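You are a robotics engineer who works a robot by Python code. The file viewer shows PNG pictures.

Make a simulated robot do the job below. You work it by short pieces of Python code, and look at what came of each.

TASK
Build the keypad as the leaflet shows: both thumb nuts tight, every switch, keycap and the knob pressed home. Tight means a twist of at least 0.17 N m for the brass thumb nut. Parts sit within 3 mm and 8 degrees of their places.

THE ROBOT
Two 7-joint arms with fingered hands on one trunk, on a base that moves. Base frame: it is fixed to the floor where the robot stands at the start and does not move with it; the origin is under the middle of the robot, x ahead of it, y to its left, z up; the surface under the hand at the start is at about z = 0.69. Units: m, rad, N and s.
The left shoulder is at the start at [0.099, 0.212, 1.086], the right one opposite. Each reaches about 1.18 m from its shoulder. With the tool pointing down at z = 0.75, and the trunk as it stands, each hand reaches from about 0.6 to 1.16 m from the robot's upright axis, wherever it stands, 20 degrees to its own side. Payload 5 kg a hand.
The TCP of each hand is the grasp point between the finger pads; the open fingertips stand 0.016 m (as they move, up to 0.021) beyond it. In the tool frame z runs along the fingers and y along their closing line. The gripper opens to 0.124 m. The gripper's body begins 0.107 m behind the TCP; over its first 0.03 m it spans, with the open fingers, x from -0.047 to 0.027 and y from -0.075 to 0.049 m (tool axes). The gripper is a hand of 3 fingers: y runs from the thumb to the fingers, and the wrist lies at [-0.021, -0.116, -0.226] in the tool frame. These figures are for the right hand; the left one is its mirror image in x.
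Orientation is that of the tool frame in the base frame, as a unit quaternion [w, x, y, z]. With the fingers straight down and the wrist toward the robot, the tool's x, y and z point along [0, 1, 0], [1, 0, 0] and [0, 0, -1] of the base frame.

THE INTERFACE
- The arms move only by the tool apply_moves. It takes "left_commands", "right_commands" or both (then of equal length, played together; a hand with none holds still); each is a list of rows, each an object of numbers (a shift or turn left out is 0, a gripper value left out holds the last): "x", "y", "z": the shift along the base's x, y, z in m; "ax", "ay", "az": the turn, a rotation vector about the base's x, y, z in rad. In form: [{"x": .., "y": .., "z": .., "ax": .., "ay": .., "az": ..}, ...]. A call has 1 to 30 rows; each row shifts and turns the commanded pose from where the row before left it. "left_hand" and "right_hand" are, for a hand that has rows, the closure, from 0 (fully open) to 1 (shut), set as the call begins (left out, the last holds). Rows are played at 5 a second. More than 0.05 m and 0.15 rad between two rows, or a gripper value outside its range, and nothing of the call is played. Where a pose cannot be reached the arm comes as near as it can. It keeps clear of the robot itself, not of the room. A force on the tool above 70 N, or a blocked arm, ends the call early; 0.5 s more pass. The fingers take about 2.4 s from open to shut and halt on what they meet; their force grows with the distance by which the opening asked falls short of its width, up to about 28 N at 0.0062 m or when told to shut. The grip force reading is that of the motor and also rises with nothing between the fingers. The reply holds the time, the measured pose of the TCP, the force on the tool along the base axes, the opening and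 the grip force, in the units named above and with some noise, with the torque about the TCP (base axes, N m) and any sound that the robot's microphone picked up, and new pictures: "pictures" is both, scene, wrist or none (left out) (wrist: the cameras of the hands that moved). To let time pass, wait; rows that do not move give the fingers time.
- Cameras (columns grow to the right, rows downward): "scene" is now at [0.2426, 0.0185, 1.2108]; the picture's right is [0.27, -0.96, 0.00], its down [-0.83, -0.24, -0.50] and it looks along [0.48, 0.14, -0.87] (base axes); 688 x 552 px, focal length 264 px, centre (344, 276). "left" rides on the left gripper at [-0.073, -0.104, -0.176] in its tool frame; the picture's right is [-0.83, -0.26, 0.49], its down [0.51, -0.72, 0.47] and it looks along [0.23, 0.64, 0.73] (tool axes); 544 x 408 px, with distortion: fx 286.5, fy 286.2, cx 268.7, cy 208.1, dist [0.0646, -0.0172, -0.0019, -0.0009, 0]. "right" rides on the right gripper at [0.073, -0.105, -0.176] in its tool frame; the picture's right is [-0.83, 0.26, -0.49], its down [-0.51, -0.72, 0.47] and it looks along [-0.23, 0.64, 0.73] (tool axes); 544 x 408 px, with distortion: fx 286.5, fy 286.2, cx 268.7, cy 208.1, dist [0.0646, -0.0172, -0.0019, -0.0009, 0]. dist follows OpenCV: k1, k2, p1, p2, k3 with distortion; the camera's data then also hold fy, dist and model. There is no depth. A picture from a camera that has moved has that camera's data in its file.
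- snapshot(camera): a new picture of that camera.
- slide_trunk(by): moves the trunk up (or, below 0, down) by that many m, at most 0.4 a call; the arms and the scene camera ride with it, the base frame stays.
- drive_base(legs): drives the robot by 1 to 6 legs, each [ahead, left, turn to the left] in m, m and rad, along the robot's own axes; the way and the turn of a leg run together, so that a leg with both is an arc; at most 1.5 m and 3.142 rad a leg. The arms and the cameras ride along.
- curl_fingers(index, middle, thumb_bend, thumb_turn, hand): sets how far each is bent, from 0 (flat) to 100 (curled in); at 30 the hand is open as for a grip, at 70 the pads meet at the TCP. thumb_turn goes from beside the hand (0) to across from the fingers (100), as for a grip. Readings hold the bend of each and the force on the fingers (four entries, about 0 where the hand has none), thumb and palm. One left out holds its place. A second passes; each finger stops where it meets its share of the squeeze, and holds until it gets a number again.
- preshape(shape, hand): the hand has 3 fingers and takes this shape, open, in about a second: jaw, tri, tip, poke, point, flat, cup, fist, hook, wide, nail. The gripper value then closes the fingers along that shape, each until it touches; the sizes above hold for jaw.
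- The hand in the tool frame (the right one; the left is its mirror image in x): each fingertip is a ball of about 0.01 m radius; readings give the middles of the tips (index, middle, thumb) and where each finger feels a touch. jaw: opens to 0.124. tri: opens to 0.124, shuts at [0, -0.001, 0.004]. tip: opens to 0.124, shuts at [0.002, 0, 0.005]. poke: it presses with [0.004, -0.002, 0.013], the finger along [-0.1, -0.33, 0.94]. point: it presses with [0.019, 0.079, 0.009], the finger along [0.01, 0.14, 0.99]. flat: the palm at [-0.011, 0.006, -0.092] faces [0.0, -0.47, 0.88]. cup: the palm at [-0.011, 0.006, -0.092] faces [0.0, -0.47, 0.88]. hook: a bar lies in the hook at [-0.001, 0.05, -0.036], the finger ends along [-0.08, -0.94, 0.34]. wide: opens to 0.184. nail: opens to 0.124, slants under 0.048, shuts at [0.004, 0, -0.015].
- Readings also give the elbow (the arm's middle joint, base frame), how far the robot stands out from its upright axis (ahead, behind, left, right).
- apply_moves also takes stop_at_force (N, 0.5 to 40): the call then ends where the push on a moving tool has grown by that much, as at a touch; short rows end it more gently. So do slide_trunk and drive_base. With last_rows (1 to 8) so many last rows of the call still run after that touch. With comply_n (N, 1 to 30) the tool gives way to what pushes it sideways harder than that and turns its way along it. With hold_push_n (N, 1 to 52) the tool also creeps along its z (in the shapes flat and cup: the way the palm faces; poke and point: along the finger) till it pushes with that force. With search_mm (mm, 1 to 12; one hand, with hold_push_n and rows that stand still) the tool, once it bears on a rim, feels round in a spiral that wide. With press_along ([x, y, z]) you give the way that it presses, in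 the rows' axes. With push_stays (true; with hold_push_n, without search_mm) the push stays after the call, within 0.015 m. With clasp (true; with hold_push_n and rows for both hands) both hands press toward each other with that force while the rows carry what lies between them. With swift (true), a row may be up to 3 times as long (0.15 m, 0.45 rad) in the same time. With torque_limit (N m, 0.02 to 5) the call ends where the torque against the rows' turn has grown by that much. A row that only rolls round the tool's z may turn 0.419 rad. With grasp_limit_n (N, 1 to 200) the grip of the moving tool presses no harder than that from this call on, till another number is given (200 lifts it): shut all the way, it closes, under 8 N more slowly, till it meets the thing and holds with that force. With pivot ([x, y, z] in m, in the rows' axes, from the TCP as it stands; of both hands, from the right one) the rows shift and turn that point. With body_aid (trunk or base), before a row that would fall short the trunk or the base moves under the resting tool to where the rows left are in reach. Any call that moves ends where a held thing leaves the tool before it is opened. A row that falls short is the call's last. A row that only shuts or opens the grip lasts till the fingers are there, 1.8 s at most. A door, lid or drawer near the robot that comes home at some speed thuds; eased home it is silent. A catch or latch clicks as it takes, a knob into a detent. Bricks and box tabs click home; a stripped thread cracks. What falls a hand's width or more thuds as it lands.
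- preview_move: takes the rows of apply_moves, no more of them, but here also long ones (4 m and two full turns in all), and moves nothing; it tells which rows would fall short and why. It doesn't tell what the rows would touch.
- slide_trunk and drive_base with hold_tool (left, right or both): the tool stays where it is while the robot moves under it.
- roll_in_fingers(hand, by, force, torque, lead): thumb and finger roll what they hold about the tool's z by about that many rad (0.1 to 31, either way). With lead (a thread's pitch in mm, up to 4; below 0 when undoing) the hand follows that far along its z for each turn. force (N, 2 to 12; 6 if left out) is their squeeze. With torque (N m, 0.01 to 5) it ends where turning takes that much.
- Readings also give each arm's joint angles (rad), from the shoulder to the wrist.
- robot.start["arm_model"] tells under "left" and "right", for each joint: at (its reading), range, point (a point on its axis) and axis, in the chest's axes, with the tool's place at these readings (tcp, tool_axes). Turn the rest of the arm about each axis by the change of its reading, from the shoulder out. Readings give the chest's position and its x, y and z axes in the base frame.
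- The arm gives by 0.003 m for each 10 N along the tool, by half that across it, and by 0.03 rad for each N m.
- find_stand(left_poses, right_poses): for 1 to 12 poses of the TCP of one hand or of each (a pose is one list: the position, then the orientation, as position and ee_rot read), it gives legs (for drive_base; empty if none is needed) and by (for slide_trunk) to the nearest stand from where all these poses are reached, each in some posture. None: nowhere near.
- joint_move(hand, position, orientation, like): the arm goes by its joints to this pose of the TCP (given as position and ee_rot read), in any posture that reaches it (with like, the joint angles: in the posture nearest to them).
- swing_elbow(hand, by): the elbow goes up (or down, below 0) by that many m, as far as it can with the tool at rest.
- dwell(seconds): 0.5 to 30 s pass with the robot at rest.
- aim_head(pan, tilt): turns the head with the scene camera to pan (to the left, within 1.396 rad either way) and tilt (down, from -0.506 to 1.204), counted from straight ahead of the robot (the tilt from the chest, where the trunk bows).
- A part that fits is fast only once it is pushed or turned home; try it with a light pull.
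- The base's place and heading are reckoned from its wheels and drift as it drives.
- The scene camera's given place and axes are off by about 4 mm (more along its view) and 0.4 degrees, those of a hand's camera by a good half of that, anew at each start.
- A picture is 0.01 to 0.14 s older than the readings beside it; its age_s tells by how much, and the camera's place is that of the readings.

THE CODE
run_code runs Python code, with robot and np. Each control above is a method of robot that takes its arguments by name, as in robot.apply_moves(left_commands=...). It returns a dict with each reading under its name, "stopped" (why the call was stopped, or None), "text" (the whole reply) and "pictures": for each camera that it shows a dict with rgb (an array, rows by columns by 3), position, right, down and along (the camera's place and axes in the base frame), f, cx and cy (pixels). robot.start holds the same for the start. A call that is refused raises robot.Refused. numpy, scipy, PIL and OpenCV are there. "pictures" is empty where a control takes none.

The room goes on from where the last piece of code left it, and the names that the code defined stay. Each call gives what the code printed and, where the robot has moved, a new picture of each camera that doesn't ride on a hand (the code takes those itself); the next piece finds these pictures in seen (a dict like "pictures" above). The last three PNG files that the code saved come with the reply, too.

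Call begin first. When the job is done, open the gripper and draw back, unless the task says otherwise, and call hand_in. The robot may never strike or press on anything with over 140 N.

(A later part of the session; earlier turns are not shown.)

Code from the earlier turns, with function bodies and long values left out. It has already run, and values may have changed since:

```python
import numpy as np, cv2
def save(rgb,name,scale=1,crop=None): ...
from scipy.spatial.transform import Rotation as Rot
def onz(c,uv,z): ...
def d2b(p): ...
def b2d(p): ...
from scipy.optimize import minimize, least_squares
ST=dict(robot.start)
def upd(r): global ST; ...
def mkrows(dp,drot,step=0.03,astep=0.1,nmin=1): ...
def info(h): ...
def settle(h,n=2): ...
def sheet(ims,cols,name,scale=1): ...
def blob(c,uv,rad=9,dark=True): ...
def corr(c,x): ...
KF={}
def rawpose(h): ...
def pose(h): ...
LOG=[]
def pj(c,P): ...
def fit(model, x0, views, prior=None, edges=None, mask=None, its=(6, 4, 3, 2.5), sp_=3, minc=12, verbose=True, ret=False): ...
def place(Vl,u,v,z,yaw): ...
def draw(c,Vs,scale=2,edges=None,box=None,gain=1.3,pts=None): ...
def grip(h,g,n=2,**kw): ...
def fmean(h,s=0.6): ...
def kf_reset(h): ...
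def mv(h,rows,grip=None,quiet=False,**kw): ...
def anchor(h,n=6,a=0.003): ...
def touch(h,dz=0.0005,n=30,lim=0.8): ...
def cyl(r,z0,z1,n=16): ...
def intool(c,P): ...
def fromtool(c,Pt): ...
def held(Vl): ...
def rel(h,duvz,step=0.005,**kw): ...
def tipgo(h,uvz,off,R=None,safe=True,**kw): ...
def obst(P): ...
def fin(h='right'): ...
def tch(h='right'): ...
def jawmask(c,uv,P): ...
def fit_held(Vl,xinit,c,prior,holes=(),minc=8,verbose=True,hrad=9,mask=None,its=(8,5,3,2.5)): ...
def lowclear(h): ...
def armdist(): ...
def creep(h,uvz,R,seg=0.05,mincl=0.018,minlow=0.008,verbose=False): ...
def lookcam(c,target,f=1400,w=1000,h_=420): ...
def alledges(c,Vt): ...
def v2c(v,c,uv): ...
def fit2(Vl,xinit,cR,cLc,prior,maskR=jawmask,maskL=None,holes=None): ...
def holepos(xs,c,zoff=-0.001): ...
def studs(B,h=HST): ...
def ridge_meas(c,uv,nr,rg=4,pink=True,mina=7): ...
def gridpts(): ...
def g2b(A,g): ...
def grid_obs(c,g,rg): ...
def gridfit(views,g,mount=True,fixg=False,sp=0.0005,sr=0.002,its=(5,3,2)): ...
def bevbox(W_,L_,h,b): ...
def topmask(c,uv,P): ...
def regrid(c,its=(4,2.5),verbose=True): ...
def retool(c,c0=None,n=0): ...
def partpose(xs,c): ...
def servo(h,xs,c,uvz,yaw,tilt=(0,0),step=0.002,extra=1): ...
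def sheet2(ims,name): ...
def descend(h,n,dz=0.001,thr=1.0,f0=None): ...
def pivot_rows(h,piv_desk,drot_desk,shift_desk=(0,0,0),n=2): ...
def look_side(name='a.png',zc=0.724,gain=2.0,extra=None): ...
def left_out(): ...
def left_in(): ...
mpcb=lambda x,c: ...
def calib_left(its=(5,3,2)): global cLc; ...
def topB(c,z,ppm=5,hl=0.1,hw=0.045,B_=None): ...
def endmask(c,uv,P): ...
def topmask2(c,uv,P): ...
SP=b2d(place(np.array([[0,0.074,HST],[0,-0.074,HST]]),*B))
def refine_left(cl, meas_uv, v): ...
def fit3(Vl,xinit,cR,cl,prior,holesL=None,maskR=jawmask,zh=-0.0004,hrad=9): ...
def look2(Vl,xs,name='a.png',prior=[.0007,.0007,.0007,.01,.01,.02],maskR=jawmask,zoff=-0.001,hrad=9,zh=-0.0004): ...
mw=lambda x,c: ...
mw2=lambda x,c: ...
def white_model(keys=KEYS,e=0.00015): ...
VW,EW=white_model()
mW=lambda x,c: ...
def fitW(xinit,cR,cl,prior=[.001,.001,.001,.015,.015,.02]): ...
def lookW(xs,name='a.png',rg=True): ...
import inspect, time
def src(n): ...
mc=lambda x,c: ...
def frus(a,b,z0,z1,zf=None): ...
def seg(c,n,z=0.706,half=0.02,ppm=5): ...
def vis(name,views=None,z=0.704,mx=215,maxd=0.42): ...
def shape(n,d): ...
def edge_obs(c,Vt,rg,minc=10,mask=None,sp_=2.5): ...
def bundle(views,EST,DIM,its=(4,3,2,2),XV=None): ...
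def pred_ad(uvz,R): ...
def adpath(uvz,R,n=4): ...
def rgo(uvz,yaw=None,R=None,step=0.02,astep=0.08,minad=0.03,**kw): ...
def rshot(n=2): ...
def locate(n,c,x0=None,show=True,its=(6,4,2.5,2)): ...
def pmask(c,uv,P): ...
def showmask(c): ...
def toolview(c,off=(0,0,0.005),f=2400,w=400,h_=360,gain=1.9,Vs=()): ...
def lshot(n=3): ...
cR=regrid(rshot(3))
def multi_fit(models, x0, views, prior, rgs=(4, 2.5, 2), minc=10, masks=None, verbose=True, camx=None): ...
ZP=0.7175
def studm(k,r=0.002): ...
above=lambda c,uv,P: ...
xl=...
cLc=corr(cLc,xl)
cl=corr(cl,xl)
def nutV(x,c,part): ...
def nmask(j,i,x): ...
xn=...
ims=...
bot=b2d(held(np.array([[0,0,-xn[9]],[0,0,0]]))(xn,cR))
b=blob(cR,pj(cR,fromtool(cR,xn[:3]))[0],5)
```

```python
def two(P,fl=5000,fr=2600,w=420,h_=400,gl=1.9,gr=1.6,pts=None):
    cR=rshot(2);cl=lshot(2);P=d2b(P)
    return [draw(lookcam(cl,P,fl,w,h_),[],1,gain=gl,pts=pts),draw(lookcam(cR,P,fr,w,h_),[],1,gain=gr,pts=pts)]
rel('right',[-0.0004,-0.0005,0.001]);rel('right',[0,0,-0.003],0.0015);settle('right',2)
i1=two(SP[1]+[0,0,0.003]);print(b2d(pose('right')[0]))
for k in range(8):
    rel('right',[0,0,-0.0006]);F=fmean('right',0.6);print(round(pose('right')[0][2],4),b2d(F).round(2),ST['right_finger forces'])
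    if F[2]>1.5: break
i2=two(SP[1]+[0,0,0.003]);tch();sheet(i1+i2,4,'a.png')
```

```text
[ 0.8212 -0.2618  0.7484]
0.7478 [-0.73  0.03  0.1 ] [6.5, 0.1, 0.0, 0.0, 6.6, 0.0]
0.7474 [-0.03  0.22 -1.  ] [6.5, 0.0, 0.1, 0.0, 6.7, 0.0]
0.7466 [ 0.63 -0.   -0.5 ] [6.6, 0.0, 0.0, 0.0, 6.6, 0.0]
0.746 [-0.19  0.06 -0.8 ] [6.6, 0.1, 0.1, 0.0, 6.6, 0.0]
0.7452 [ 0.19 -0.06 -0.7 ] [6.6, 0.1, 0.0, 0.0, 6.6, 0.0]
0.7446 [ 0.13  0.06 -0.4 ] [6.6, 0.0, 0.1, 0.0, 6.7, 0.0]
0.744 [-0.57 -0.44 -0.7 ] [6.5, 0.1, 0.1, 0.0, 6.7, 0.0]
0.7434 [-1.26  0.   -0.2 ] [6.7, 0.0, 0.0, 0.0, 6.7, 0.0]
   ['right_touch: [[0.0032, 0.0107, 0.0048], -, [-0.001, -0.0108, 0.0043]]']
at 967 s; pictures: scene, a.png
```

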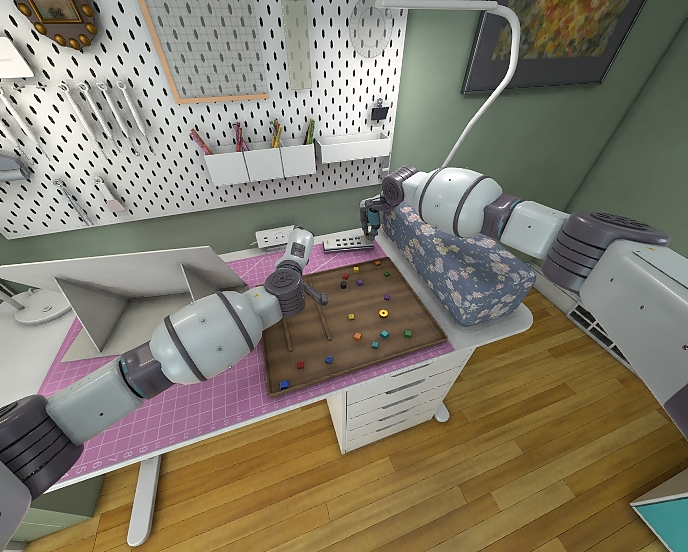

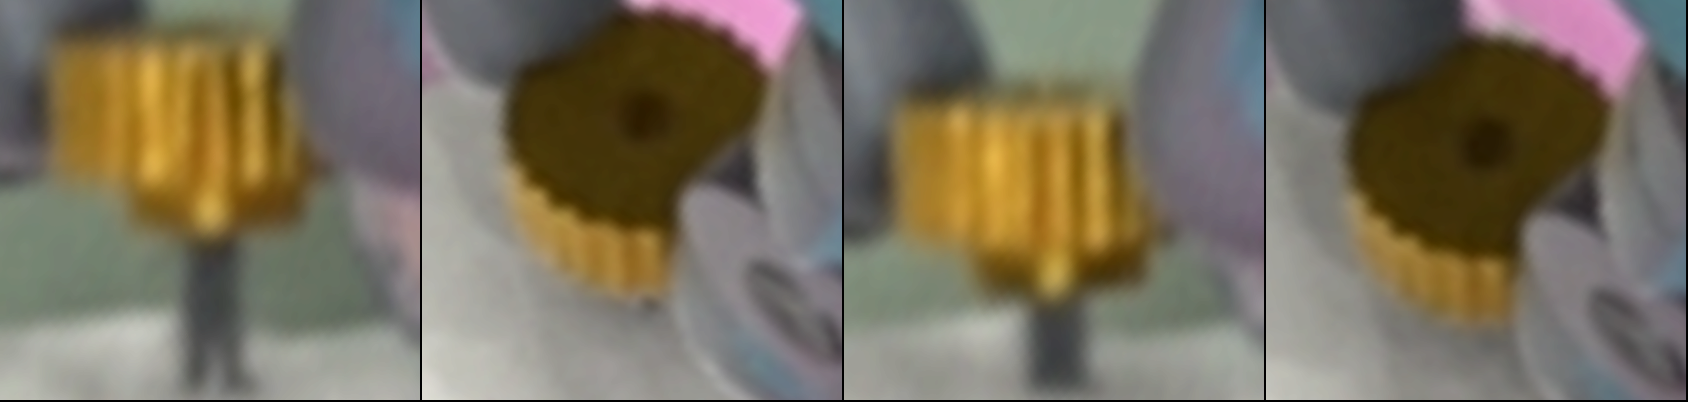

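```python
for k in range(12):
    rel('right',[0,0,-0.0006]);F=fmean('right',0.6);Fm=b2d(np.array(ST['right_mean force']));print(round(pose('right')[0][2],4),b2d(F).round(2),Fm.round(2),ST['right_finger forces'])
    if Fm[2]>1.3: break
i2=two(SP[1]-[0,0,0.001]);tch();sheet(i2,2,'a.png')
```

```text
0.7428 [-0.51  0.38 -0.5 ] [ 0.17  0.38 -0.36] [6.5, 0.0, 0.1, 0.0, 6.7, 0.1]
0.7423 [-0.06 -0.51 -0.6 ] [ 0.26 -0.4  -0.4 ] [6.6, 0.0, 0.0, 0.0, 6.6, 0.0]
0.7416 [-0.25  0.19 -0.3 ] [-0.08  0.01 -0.1 ] [6.5, 0.0, 0.0, 0.1, 6.5, 0.0]
0.741 [-0.35 -0.09 -1.5 ] [ 0.25 -0.24 -0.52] [6.7, 0.1, 0.1, 0.1, 6.6, 0.0]
0.7403 [0.54 0.35 0.1 ] [-0.2   0.37 -0.69] [6.6, 0.0, 0.0, 0.1, 6.7, 0.1]
0.7397 [-0.32  0.   -0.9 ] [-0.37  0.16 -0.9 ] [6.6, 0.1, 0.0, 0.0, 6.8, 0.1]
0.7392 [-0.13 -0.06 -1.1 ] [-0.74  1.02 -1.34] [6.2, 0.0, 0.0, 0.1, 7.2, 0.1]
0.7386 [-0.13 -0.06 -0.2 ] [-0.45 -0.04 -0.65] [6.5, 0.0, 0.0, 0.0, 7.0, 0.2]
0.738 [ 0.29  1.8  -0.4 ] [ 0.    0.23 -0.55] [6.6, 0.1, 0.0, 0.0, 7.0, 0.0]
0.7374 [-0.41  0.66  1.  ] [-0.07 -0.06  0.95] [6.9, 0.0, 0.1, 0.1, 7.0, 0.1]
0.7369 [0.82 0.57 1.2 ] [0.37 0.09 1.99] [7.0, 0.0, 0.1, 0.0, 6.7, 0.0]
   ['right_touch: [[0.0021, 0.0113, 0.0056], -, [-0.0009, -0.0121, 0.0033]]']
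at 978 s; pictures: scene, a.png
```

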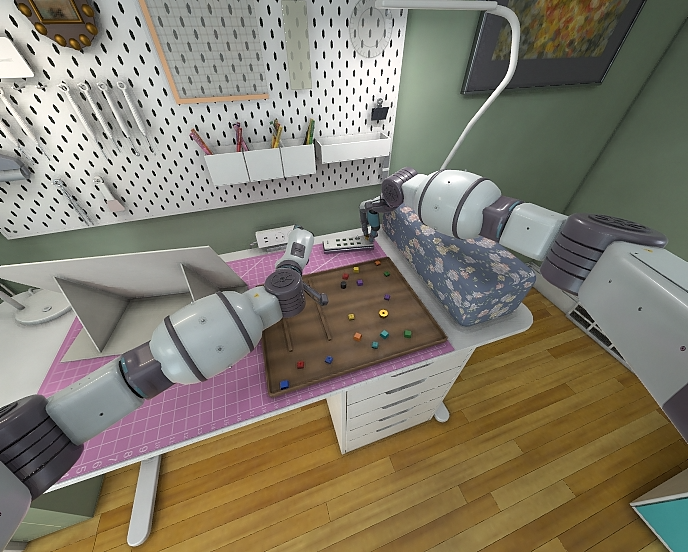

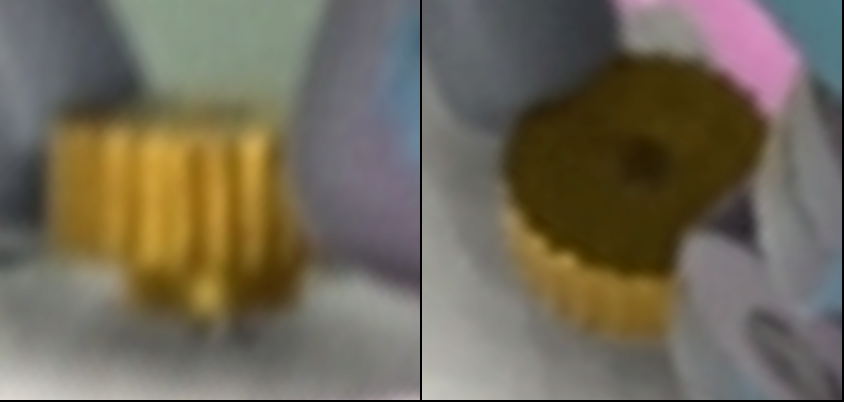

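```python
def roll(**kw):
    r=upd(robot.roll_in_fingers(hand='right',**kw));LOG.append(('right',None,kw,r['text']))
    keys=('time_s','left_','right_position','right_ee','right_joint','right_elbow','right joints','trunk','robot x','stands','chest','head','right_shape','right_bend')
    print('\n'.join(l for l in r['text'].split('\n') if not l.startswith(keys)));print('pos',b2d(np.array(r['right_position'])),'t',r['time_s'])
    p,R=rawpose('right');k=KF['right']
    if np.linalg.norm((p-k['p'])[:2])<0.002 and np.linalg.norm(Rot.from_matrix(R@k['R'].T).as_rotvec())<0.012: k['p'][2]=p[2];k['vp'][2]=0.001**2
    else: print('pose reset',b2d(p-k['p']),Rot.from_matrix(R@k['R'].T).as_rotvec());kf_reset('right')
    return r
i0=two(SP[1]-[0,0,0.003])
r=roll(by=6.28,force=6,torque=0.08,lead=0.8)
i1=two(SP[1]-[0,0,0.003]);sheet(i0+i1,4,'a.png')
```

```text
right_wrist_force: [0.8, -0.1, 0.0]
right_ft_torque: [0.01, -0.01, -0.01]
right_finger_gap: 0.0215
right_grasp_force: 0.1
right_finger forces: [0.0, 0.0, 0.0, 0.0, 0.0, 0.0]
right_fingertips: [[0.0059, 0.0221, 0.0059], [-0.0125, -0.0029, -0.0625], [-0.0047, -0.023, 0.0033]]
fingers rolled: 6.266
strokes: 9
pos [ 0.8215 -0.2615  0.7354] t 996.7
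at 997 s; pictures: scene, a.png
```

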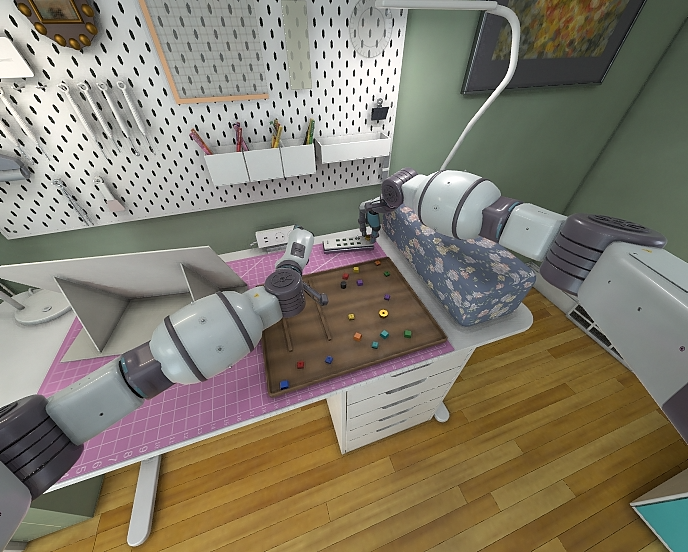

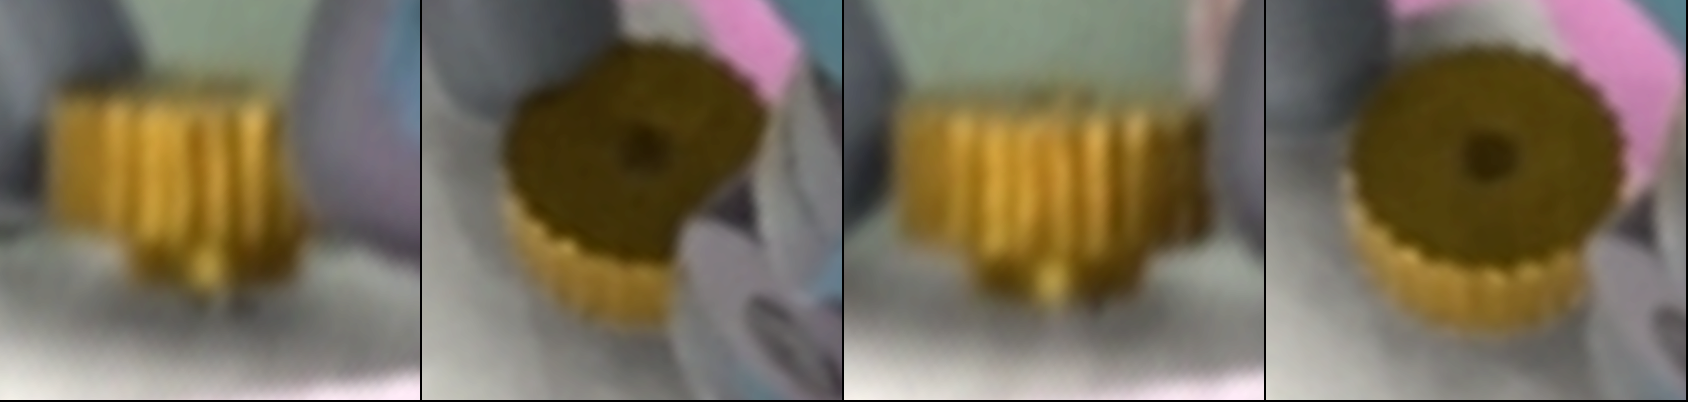

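```python
r=roll(by=12.5,force=6,torque=0.08,lead=0.3)
i2=two(SP[1]-[0,0,0.003]);sheet(i1+i2,4,'a.png')
```

```text
right_wrist_force: [0.4, -0.5, 0.0]
right_mean force: [0.12, -0.37, 0.15]
right_ft_torque: [0.01, 0.0, 0.02]
right_finger_gap: 0.0198
right_grasp_force: 0.0
right_finger forces: [0.1, 0.1, 0.0, 0.0, 0.0, 0.1]
right_fingertips: [[0.0097, 0.0207, 0.0057], [-0.0115, -0.0043, -0.0595], [-0.0083, -0.0221, 0.0042]]
fingers rolled: 12.497
strokes: 18
pos [ 0.822  -0.2622  0.7354] t 1034.7
at 1035 s; pictures: scene, a.png
```

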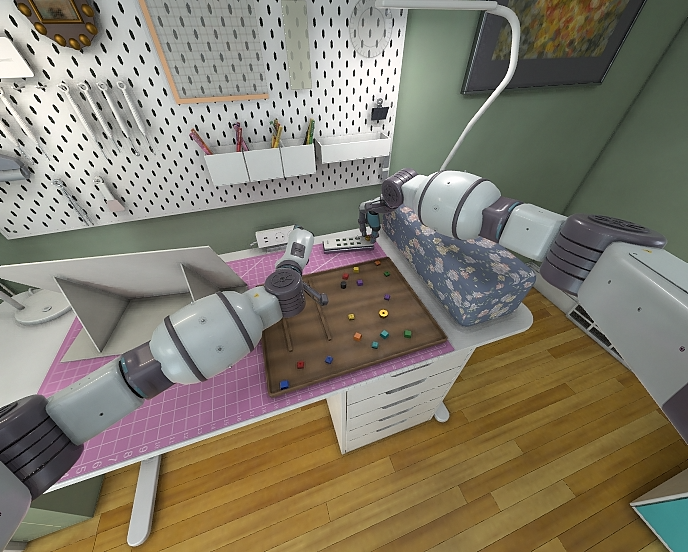

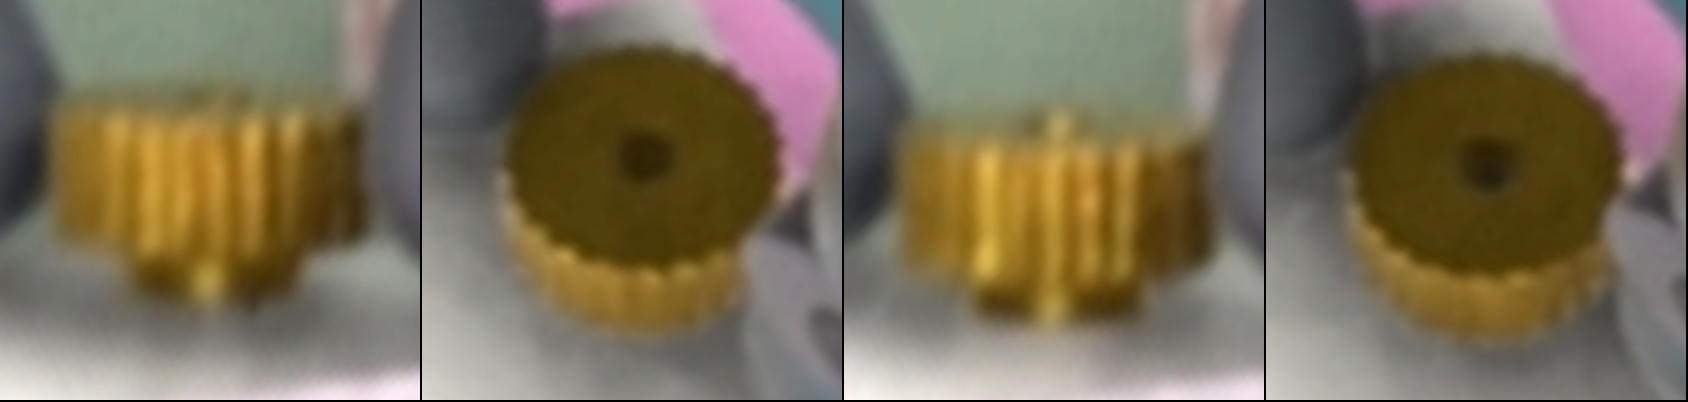

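```python
r=roll(by=8,force=6,torque=0.08,lead=0.3)
i3=two(SP[1]-[0,0,0.003]);sheet(i2+i3,4,'a.png');print(r['stopped'])
```

```text
right_wrist_force: [0.5, -0.2, 2.5]
right_mean force: [-0.64, -0.89, 2.9]
right_ft_torque: [0.0, 0.0, 0.03]
right_finger_gap: 0.022
right_grasp_force: 0.1
right_finger forces: [2.4, 0.0, 0.1, 0.0, 2.5, 0.0]
right_fingertips: [[0.0032, 0.0191, 0.0052], [-0.0121, -0.0029, -0.0714], [-0.0024, -0.0195, 0.0026]]
right_touch: [[0.0056, 0.0159, 0.0108], -, [0.0009, -0.0175, 0.01]]
fingers rolled: 2.217
strokes: 4
stopped: the twist at the wrist rose to the torque asked for
pos [ 0.816  -0.264   0.7335] t 1059.0
pose reset [-0.0053 -0.0023 -0.0019] [ 0.0045 -0.0043 -0.9701]
the twist at the wrist rose to the torque asked for
at 1059 s; pictures: scene, a.png
```

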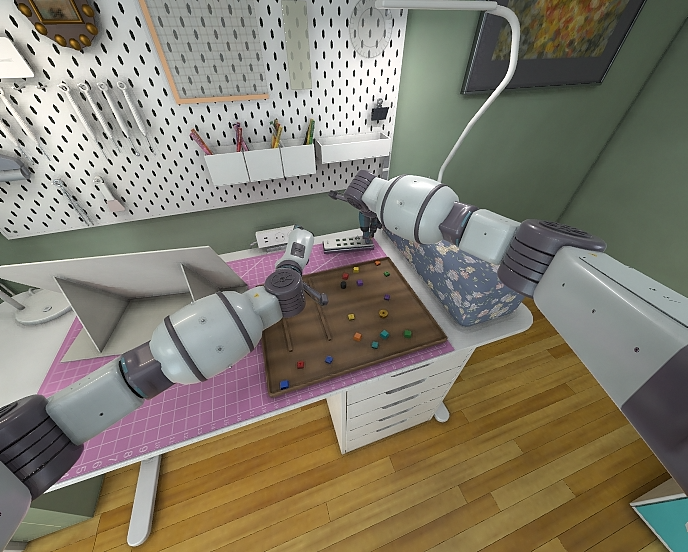

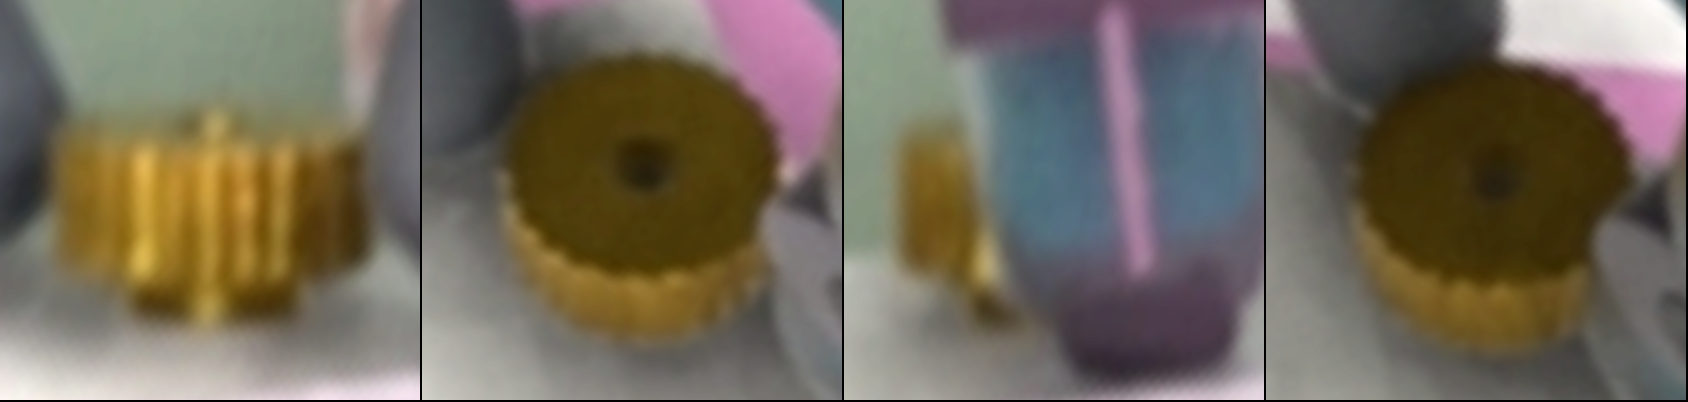

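```python
print(r['text'])
grip('right',0.72,4);rel('right',[0,0,0.006],0.002);anchor('right',6,0.002);settle('right',3);info('right')
cR=regrid(rshot(3));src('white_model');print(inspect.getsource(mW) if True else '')
XW=fit(mW,[0.833,-0.1877,0.7175,-0.171],[cR],edges=EW,mask=pmask,prior=[0.01,0.01,0.0005,0.1])
save(draw(cR,[mW(XW,cR)],2,edges=EW,gain=1.0),'a.png')
```

```text
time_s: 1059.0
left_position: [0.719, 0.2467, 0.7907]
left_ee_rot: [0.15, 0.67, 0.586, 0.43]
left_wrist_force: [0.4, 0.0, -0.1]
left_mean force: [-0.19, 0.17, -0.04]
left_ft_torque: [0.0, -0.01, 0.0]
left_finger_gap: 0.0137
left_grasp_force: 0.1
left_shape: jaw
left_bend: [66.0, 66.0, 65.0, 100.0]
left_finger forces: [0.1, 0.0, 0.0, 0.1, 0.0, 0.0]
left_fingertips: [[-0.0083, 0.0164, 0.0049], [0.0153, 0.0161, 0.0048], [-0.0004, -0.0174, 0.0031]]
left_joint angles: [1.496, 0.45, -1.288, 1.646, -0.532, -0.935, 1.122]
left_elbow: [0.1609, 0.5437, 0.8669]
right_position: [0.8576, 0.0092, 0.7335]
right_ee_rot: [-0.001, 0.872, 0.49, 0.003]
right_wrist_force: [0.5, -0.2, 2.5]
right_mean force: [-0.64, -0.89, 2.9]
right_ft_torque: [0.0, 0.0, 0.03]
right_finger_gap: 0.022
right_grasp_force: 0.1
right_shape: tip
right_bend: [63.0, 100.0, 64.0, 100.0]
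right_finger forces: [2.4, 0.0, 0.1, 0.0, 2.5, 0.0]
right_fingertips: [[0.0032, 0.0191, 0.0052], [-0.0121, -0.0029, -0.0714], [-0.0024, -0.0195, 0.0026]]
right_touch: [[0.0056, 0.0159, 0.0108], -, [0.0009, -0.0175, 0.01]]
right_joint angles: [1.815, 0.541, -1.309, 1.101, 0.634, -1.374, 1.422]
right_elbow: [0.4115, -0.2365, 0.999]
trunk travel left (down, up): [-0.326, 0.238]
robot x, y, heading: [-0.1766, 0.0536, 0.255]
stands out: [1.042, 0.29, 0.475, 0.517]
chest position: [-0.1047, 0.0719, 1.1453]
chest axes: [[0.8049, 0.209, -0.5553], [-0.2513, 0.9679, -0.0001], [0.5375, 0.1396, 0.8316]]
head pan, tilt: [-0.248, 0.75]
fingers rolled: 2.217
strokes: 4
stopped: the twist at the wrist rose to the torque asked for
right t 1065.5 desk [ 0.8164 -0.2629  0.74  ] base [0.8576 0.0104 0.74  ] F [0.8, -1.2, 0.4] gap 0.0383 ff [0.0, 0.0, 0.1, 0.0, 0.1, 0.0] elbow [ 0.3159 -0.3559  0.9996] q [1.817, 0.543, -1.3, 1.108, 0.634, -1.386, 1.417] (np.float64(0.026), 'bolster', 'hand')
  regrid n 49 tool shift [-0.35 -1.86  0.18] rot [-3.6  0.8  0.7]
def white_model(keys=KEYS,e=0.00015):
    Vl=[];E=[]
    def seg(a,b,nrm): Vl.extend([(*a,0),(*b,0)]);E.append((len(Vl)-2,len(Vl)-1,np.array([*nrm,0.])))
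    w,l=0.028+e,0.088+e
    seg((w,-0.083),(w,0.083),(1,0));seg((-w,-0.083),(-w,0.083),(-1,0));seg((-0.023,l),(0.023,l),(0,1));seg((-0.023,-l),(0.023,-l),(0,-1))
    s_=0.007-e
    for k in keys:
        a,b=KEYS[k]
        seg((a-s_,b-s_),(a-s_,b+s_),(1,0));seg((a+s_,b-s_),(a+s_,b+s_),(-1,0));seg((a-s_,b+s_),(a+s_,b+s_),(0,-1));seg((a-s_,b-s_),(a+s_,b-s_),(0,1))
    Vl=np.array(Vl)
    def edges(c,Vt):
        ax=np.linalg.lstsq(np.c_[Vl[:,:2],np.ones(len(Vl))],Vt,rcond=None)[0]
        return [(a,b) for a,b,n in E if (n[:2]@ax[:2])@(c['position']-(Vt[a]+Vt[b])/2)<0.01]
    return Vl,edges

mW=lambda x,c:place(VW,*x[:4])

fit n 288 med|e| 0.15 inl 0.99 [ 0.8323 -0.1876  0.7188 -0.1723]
at 1066 s; pictures: scene, a.png
```

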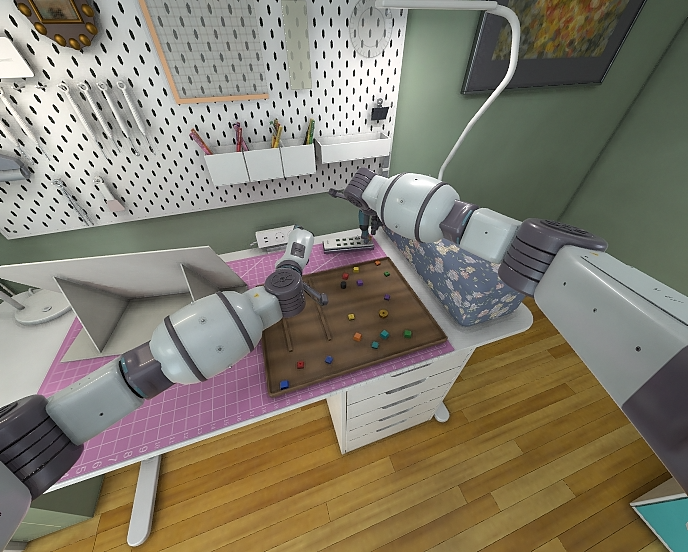

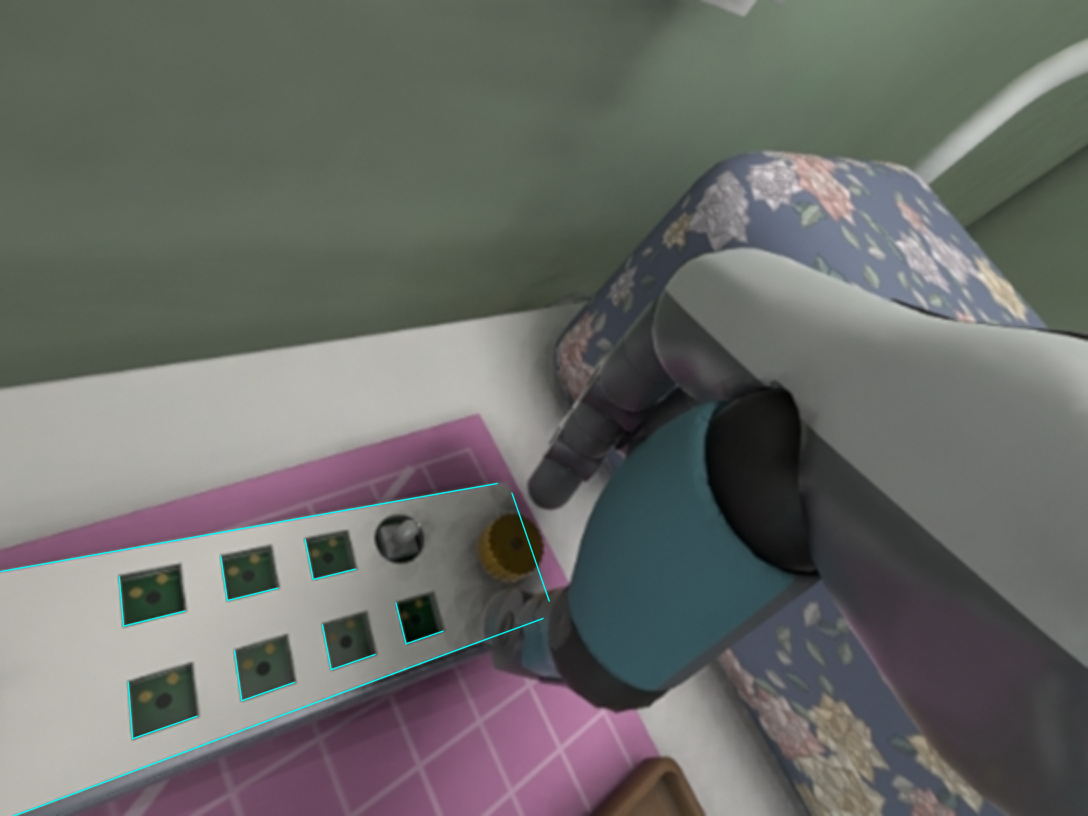

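```python
def tq(n=5):
    T=[];F=[]
    for i in range(n):
        r=upd(robot.dwell(seconds=0.5));T.append(r['right_ft_torque']);F.append(r['right_mean force'])
    return np.mean(T,0),np.mean(F,0)
rel('right',[0,0,0.012],0.004)
rgo([SP[1][0]+0.0005,SP[1][1]-0.001,0.752],0.15,step=0.01,astep=0.06);anchor('right',6,0.002);settle('right',2)
NUTm=lambda x,c:place(cyl(0.0117,-0.009,0,16),x[0],x[1],0.7306,0)
def find_nut(k,c):
    return fit(NUTm,SP[k][:2],[c],prior=[0.005,0.005],mask=pmask,its=(5,3,2),minc=8,sp_=2)
c=rshot();xq=find_nut(1,c);cg=regrid(c)
tipgo('right',[xq[0],xq[1],0.7415],[0.001,-0.0005,0],step=0.003);settle('right',3)
c=rshot();xq=find_nut(1,c)
tipgo('right',[xq[0],xq[1],0.7372],[0.001,-0.0005,0],step=0.002);settle('right',2)
o=touch('right',0.0005,8,0.5);tch();rel('right',[0,0,0.0015]);settle('right',2);fin()
c=rshot();xq=find_nut(1,c);print(intool(c,d2b([*xq,0.7306]))*1000)
T0,F0=tq(6);print(T0,F0)
sheet([draw(lookcam(c,d2b([*xq,0.725]),2600,420,400),[NUTm(xq,c)],1,gain=1.6)]+two(SP[1]-[0,0,0.003])[:1],2,'a.png')
```

```text
fit n 14 med|e| 0.30 inl 0.93 [ 0.82   -0.2607]
  regrid n 149 tool shift [0.17 0.25 0.23] rot [ 4.6 -1.1  1.5]
fit n 17 med|e| 0.28 inl 0.88 [ 0.8201 -0.2609]
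[(0.7356, 0.1), (0.7351, 0.1), (0.7346, 0.1), (0.7341, 0.5), (0.7336, 2.9)] [2.5 0.1 0.1 0.1 0.1 0.1]
   ['right_touch: [[0.005, 0.03, 0.0171], -, -]']
  gap 0.0379 ff [0.0, 0.0, 0.1, 0.0, 0.0, 0.0] tips [[0.2, 27.6, 4.9], [-0.2, -28.2, 3.0]] z 0.7346 F [-0.3, 0.1, -0.6] grip 0.1 t 1082.1
fit n 21 med|e| 0.37 inl 0.95 [ 0.8209 -0.2603]
[1.3218 0.4143 4.4802]
[ 0.0017 -0.01    0.01  ] [-0.0317 -0.1567 -0.065 ]
at 1085 s; pictures: scene, a.png
```

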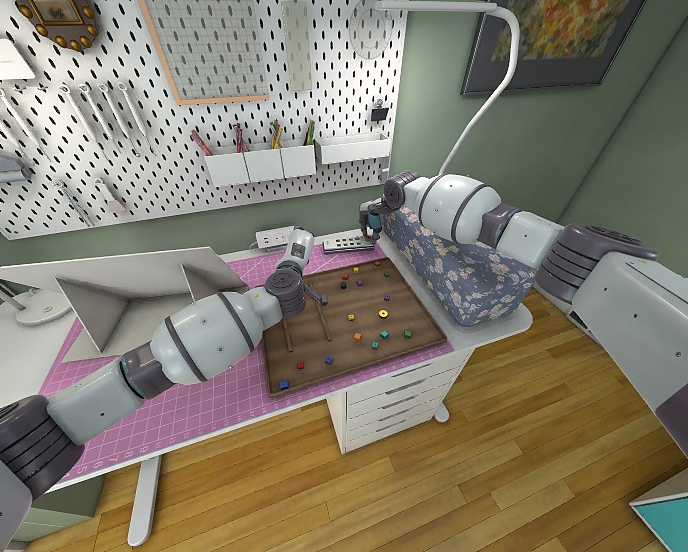

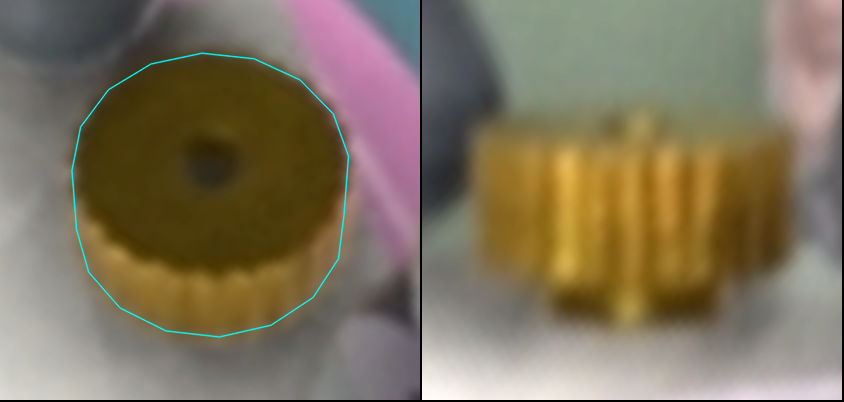

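```python
cl0=lshot(3)
def basemove(cl0,cl1):
    # shift of the keypad's front-left part in the left picture, px
    out=[]
    for P in (d2b([0.818,-0.097,0.712]),d2b([0.803,-0.19,0.705])):
        x,y=pj(cl0,P)[0].round().astype(int);a=[cv2.cvtColor(c['rgb'],cv2.COLOR_RGB2GRAY).astype(np.float32)[y-22:y+22,x-22:x+22] for c in (cl0,cl1)]
        W=np.eye(2,3,dtype=np.float32)
        try: cv2.findTransformECC(a[0],a[1],W,cv2.MOTION_TRANSLATION,(3,50,1e-4),None,3);out.append(W[:,2].round(2).tolist())
        except Exception as e: out.append(None)
    return out
grip('right',1.0,8,grasp_limit_n=18);fin();tch()
T,F=tq(4);print('closed',(T-T0).round(3),b2d(F).round(2))
def twist_step(da,off):
    p,R=pose('right');q=p+R@off;dR=Rot.from_rotvec([0,0,da]).as_matrix();pn=q+dR@(p-q)
    return mv('right',mkrows(pn-p,np.array([0,0,da]),0.002,0.03))
off=np.array([0.0011,-0.0003,0.0045]);tot=0
for k in range(6):
    twist_step(-0.05,off);tot+=0.05;T,F=tq(3);p,R=pose('right');Tn=T-T0-np.cross(R@off,F)
    print(round(tot,2),'T',Tn.round(3),'F',b2d(F).round(1),ST['right_finger forces'],(np.array(ST['right_fingertips'])[[0,2]]*1000).round(1).tolist(),basemove(cl0,lshot(1)))
    if Tn[2]>0.2: break
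sheet(two(SP[1]-[0,0,0.003]),2,'a.png');tch()
```

```text
gap 0.0189 ff [19.0, 0.1, 0.0, 0.0, 16.3, 0.0] tips [[3.9, 18.2, 4.9], [0.5, -18.9, 3.2]] z 0.7345 F [1.9, -2.4, -0.4] grip 17.9 t 1087.7
   ['right_touch: [[0.0037, 0.0132, 0.0066], -, [-0.0002, -0.011, 0.0036]]']
closed [ 0.031 -0.05  -0.068] [ 1.35 -1.51  0.01]
0.05 T [ 0.039 -0.02  -0.008] F [ 2.2 -0.9  0.3] [19.7, 0.1, 0.0, 0.0, 16.1, 0.0] [[3.9, 18.2, 4.9], [1.7, -18.4, 3.5]] [[0.0, -0.019999999552965164], [-0.05000000074505806, -0.09000000357627869]]
0.1 T [ 0.022 -0.003  0.03 ] F [ 0.  -0.   0.2] [17.4, 0.1, 0.1, 0.1, 16.5, 0.1] [[3.9, 18.2, 4.9], [0.8, -19.1, 3.3]] [[0.17000000178813934, 0.029999999329447746], [0.09000000357627869, -0.019999999552965164]]
0.15 T [ 0.035 -0.019  0.052] F [-1.  -1.2 -0. ] [17.5, 0.1, 0.0, 0.1, 17.4, 0.0] [[3.9, 18.2, 4.9], [0.8, -19.1, 3.3]] [[0.07999999821186066, 0.20999999344348907], [0.10999999940395355, 0.05999999865889549]]
0.2 T [-0.012 -0.013  0.039] F [-0.7  0.3 -0.2] [16.1, 0.1, 0.0, 0.0, 16.9, 0.0] [[3.9, 18.2, 4.9], [0.8, -19.1, 3.3]] [[-0.1599999964237213, -0.05000000074505806], [-0.20999999344348907, 0.0]]
0.25 T [ 0.005 -0.006  0.066] F [-0.6  0.2  0.1] [14.6, 0.1, 0.0, 0.0, 15.1, 0.1] [[2.9, 16.1, 4.1], [2.0, -17.3, 2.9]] [[-0.14000000059604645, -0.05000000074505806], [-0.15000000596046448, -0.07999999821186066]]
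0.3 T [-0.018  0.027  0.062] F [-1.  1.  0.] [14.8, 0.0, 0.0, 0.0, 15.9, 0.1] [[2.9, 16.1, 4.1], [0.5, -16.5, 3.3]] [[-0.07999999821186066, -0.05000000074505806], [-0.12999999523162842, 0.029999999329447746]]
   ['right_touch: [[0.0025, 0.0108, 0.0037], -, [0.0014, -0.0108, 0.0024]]']
at 1103 s; pictures: scene, a.png
```

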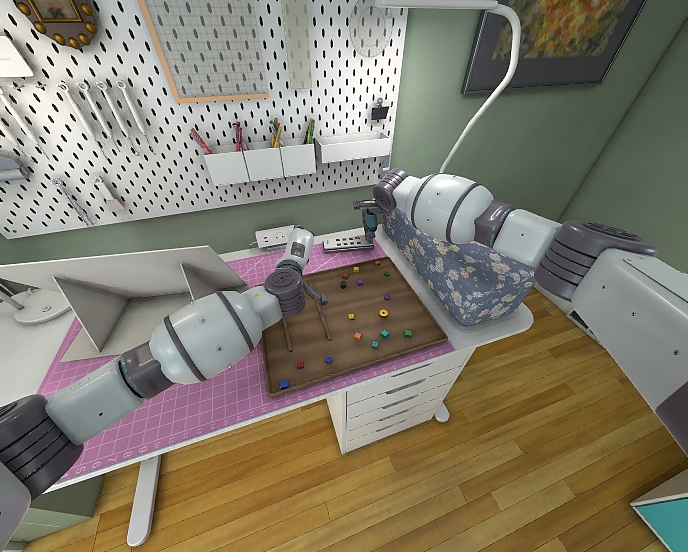

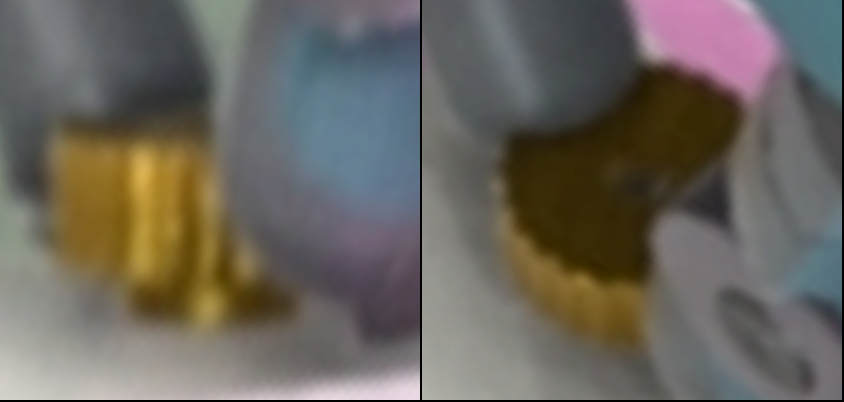

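```python
def ring(c,k,z=0.7262,r=0.0118,a0=1.9,a1=4.3,ppr=160):
    # the knurl unrolled (desk angle a0..a1)
    a=np.linspace(a0,a1,int((a1-a0)*ppr));zz=np.linspace(z+0.005,z-0.005,24)
    P=d2b(np.stack([SP[k][0]+r*np.cos(a)[None]+0*zz[:,None],SP[k][1]+r*np.sin(a)[None]+0*zz[:,None],zz[:,None]+0*a[None]],-1).reshape(-1,3))
    uv=pj(c,P).reshape(len(zz),len(a),2).astype(np.float32)
    return np.clip(cv2.remap(c['rgb'],uv[...,0],uv[...,1],cv2.INTER_CUBIC).astype(float)*2,0,255).astype(np.uint8)
rg=[]
for k in range(12):
    twist_step(-0.05,off);tot+=0.05;T,F=tq(3);p,R=pose('right');Tn=T-T0-np.cross(R@off,F);cl=lshot(1);c=rshot(1)
    rg.append(np.hstack([ring(cl,1,a0=1.0,a1=3.4),ring(c,1,a0=1.0,a1=3.4)]))
    print(round(tot,2),'T',Tn.round(3),'F',b2d(F).round(1),ST['right_finger forces'],(np.array(ST['right_fingertips'])[[0,2]]*1000).round(1).tolist(),np.round(basemove(cl0,cl),1).tolist())
    if Tn[2]>0.21: break
sheet(two(SP[1]-[0,0,0.003]),2,'a.png');tch();save(np.vstack(rg),'b.png',2)
```

```text
0.35 T [0.02  0.013 0.093] F [-0.4  1.4 -0.1] [15.2, 0.0, 0.0, 0.1, 15.7, 0.0] [[2.9, 16.1, 4.1], [-0.7, -16.5, 3.1]] [[-0.1, -0.2], [-0.1, -0.1]]
0.4 T [-0.014 -0.055  0.079] F [-0.6  1.6 -0.2] [15.4, 0.0, 0.0, 0.0, 16.3, 0.1] [[2.6, 16.1, 4.9], [1.0, -16.7, 2.9]] [[-0.0, -0.1], [-0.1, 0.1]]
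0.45 T [0.002 0.002 0.105] F [-1.7  0.6 -0.3] [14.8, 0.1, 0.0, 0.0, 16.5, 0.0] [[4.3, 16.3, 5.1], [1.0, -16.7, 2.9]] [[-0.1, -0.1], [-0.1, 0.1]]
0.5 T [-0.021 -0.001  0.118] F [-2.2 -0.9  0.1] [14.4, 0.0, 0.0, 0.0, 16.5, 0.0] [[2.9, 16.2, 4.6], [1.2, -16.5, 3.1]] [[-0.1, 0.1], [-0.1, 0.2]]
0.55 T [ 0.006 -0.015  0.12 ] F [-2.9 -0.9  0.1] [14.8, 0.1, 0.1, 0.1, 17.3, 0.0] [[3.5, 16.1, 4.5], [1.2, -16.5, 3.1]] [[-0.1, 0.2], [0.0, 0.2]]
0.6 T [0.002 0.001 0.121] F [-2.5 -0.9  0.1] [15.2, 0.0, 0.1, 0.1, 17.1, 0.1] [[3.5, 16.1, 4.5], [1.2, -16.5, 3.1]] [[-0.1, 0.2], [0.0, 0.2]]
0.65 T [-0.003  0.023  0.149] F [-4.1  0.1 -0.2] [14.0, 0.1, 0.1, 0.0, 17.7, 0.1] [[3.7, 14.9, 4.4], [1.1, -18.0, 2.6]] [[0.0, 0.2], [0.2, 0.3]]
0.7 T [0.011 0.007 0.127] F [-3.2 -0.3  0. ] [14.7, 0.1, 0.0, 0.0, 17.5, 0.0] [[3.7, 14.9, 4.4], [1.1, -18.0, 2.6]] [[0.0, 0.2], [0.1, 0.3]]
0.75 T [-0.01  -0.015  0.15 ] F [-3.3  0.7 -0.2] [14.4, 0.0, 0.0, 0.0, 18.0, 0.0] [[3.7, 14.9, 4.4], [2.1, -18.1, 2.7]] [[0.1, 0.2], [0.2, 0.4]]
0.8 T [-0.015 -0.012  0.155] F [-4.1  0.5 -0.1] [14.4, 0.1, 0.1, 0.0, 18.4, 0.1] [[3.7, 14.9, 4.4], [2.1, -18.1, 2.7]] [[0.1, 0.2], [0.1, 0.6]]
0.85 T [0.02  0.024 0.159] F [-4.5  0.3  0.1] [14.5, 0.1, 0.0, 0.0, 18.4, 0.0] [[3.7, 14.9, 4.4], [2.1, -18.1, 2.7]] [[0.1, 0.3], [0.2, 0.6]]
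0.9 T [-0.01  -0.008  0.152] F [-3.8  0.9  0.2] [14.6, 0.0, 0.0, 0.0, 18.6, 0.0] [[3.7, 14.9, 4.4], [2.1, -18.1, 2.7]] [[0.1, 0.2], [0.2, 0.6]]
   ['right_touch: [[0.0025, 0.0109, 0.0048], -, [0.0029, -0.0123, 0.0039]]']
at 1129 s; pictures: scene, a.png, b.png
```

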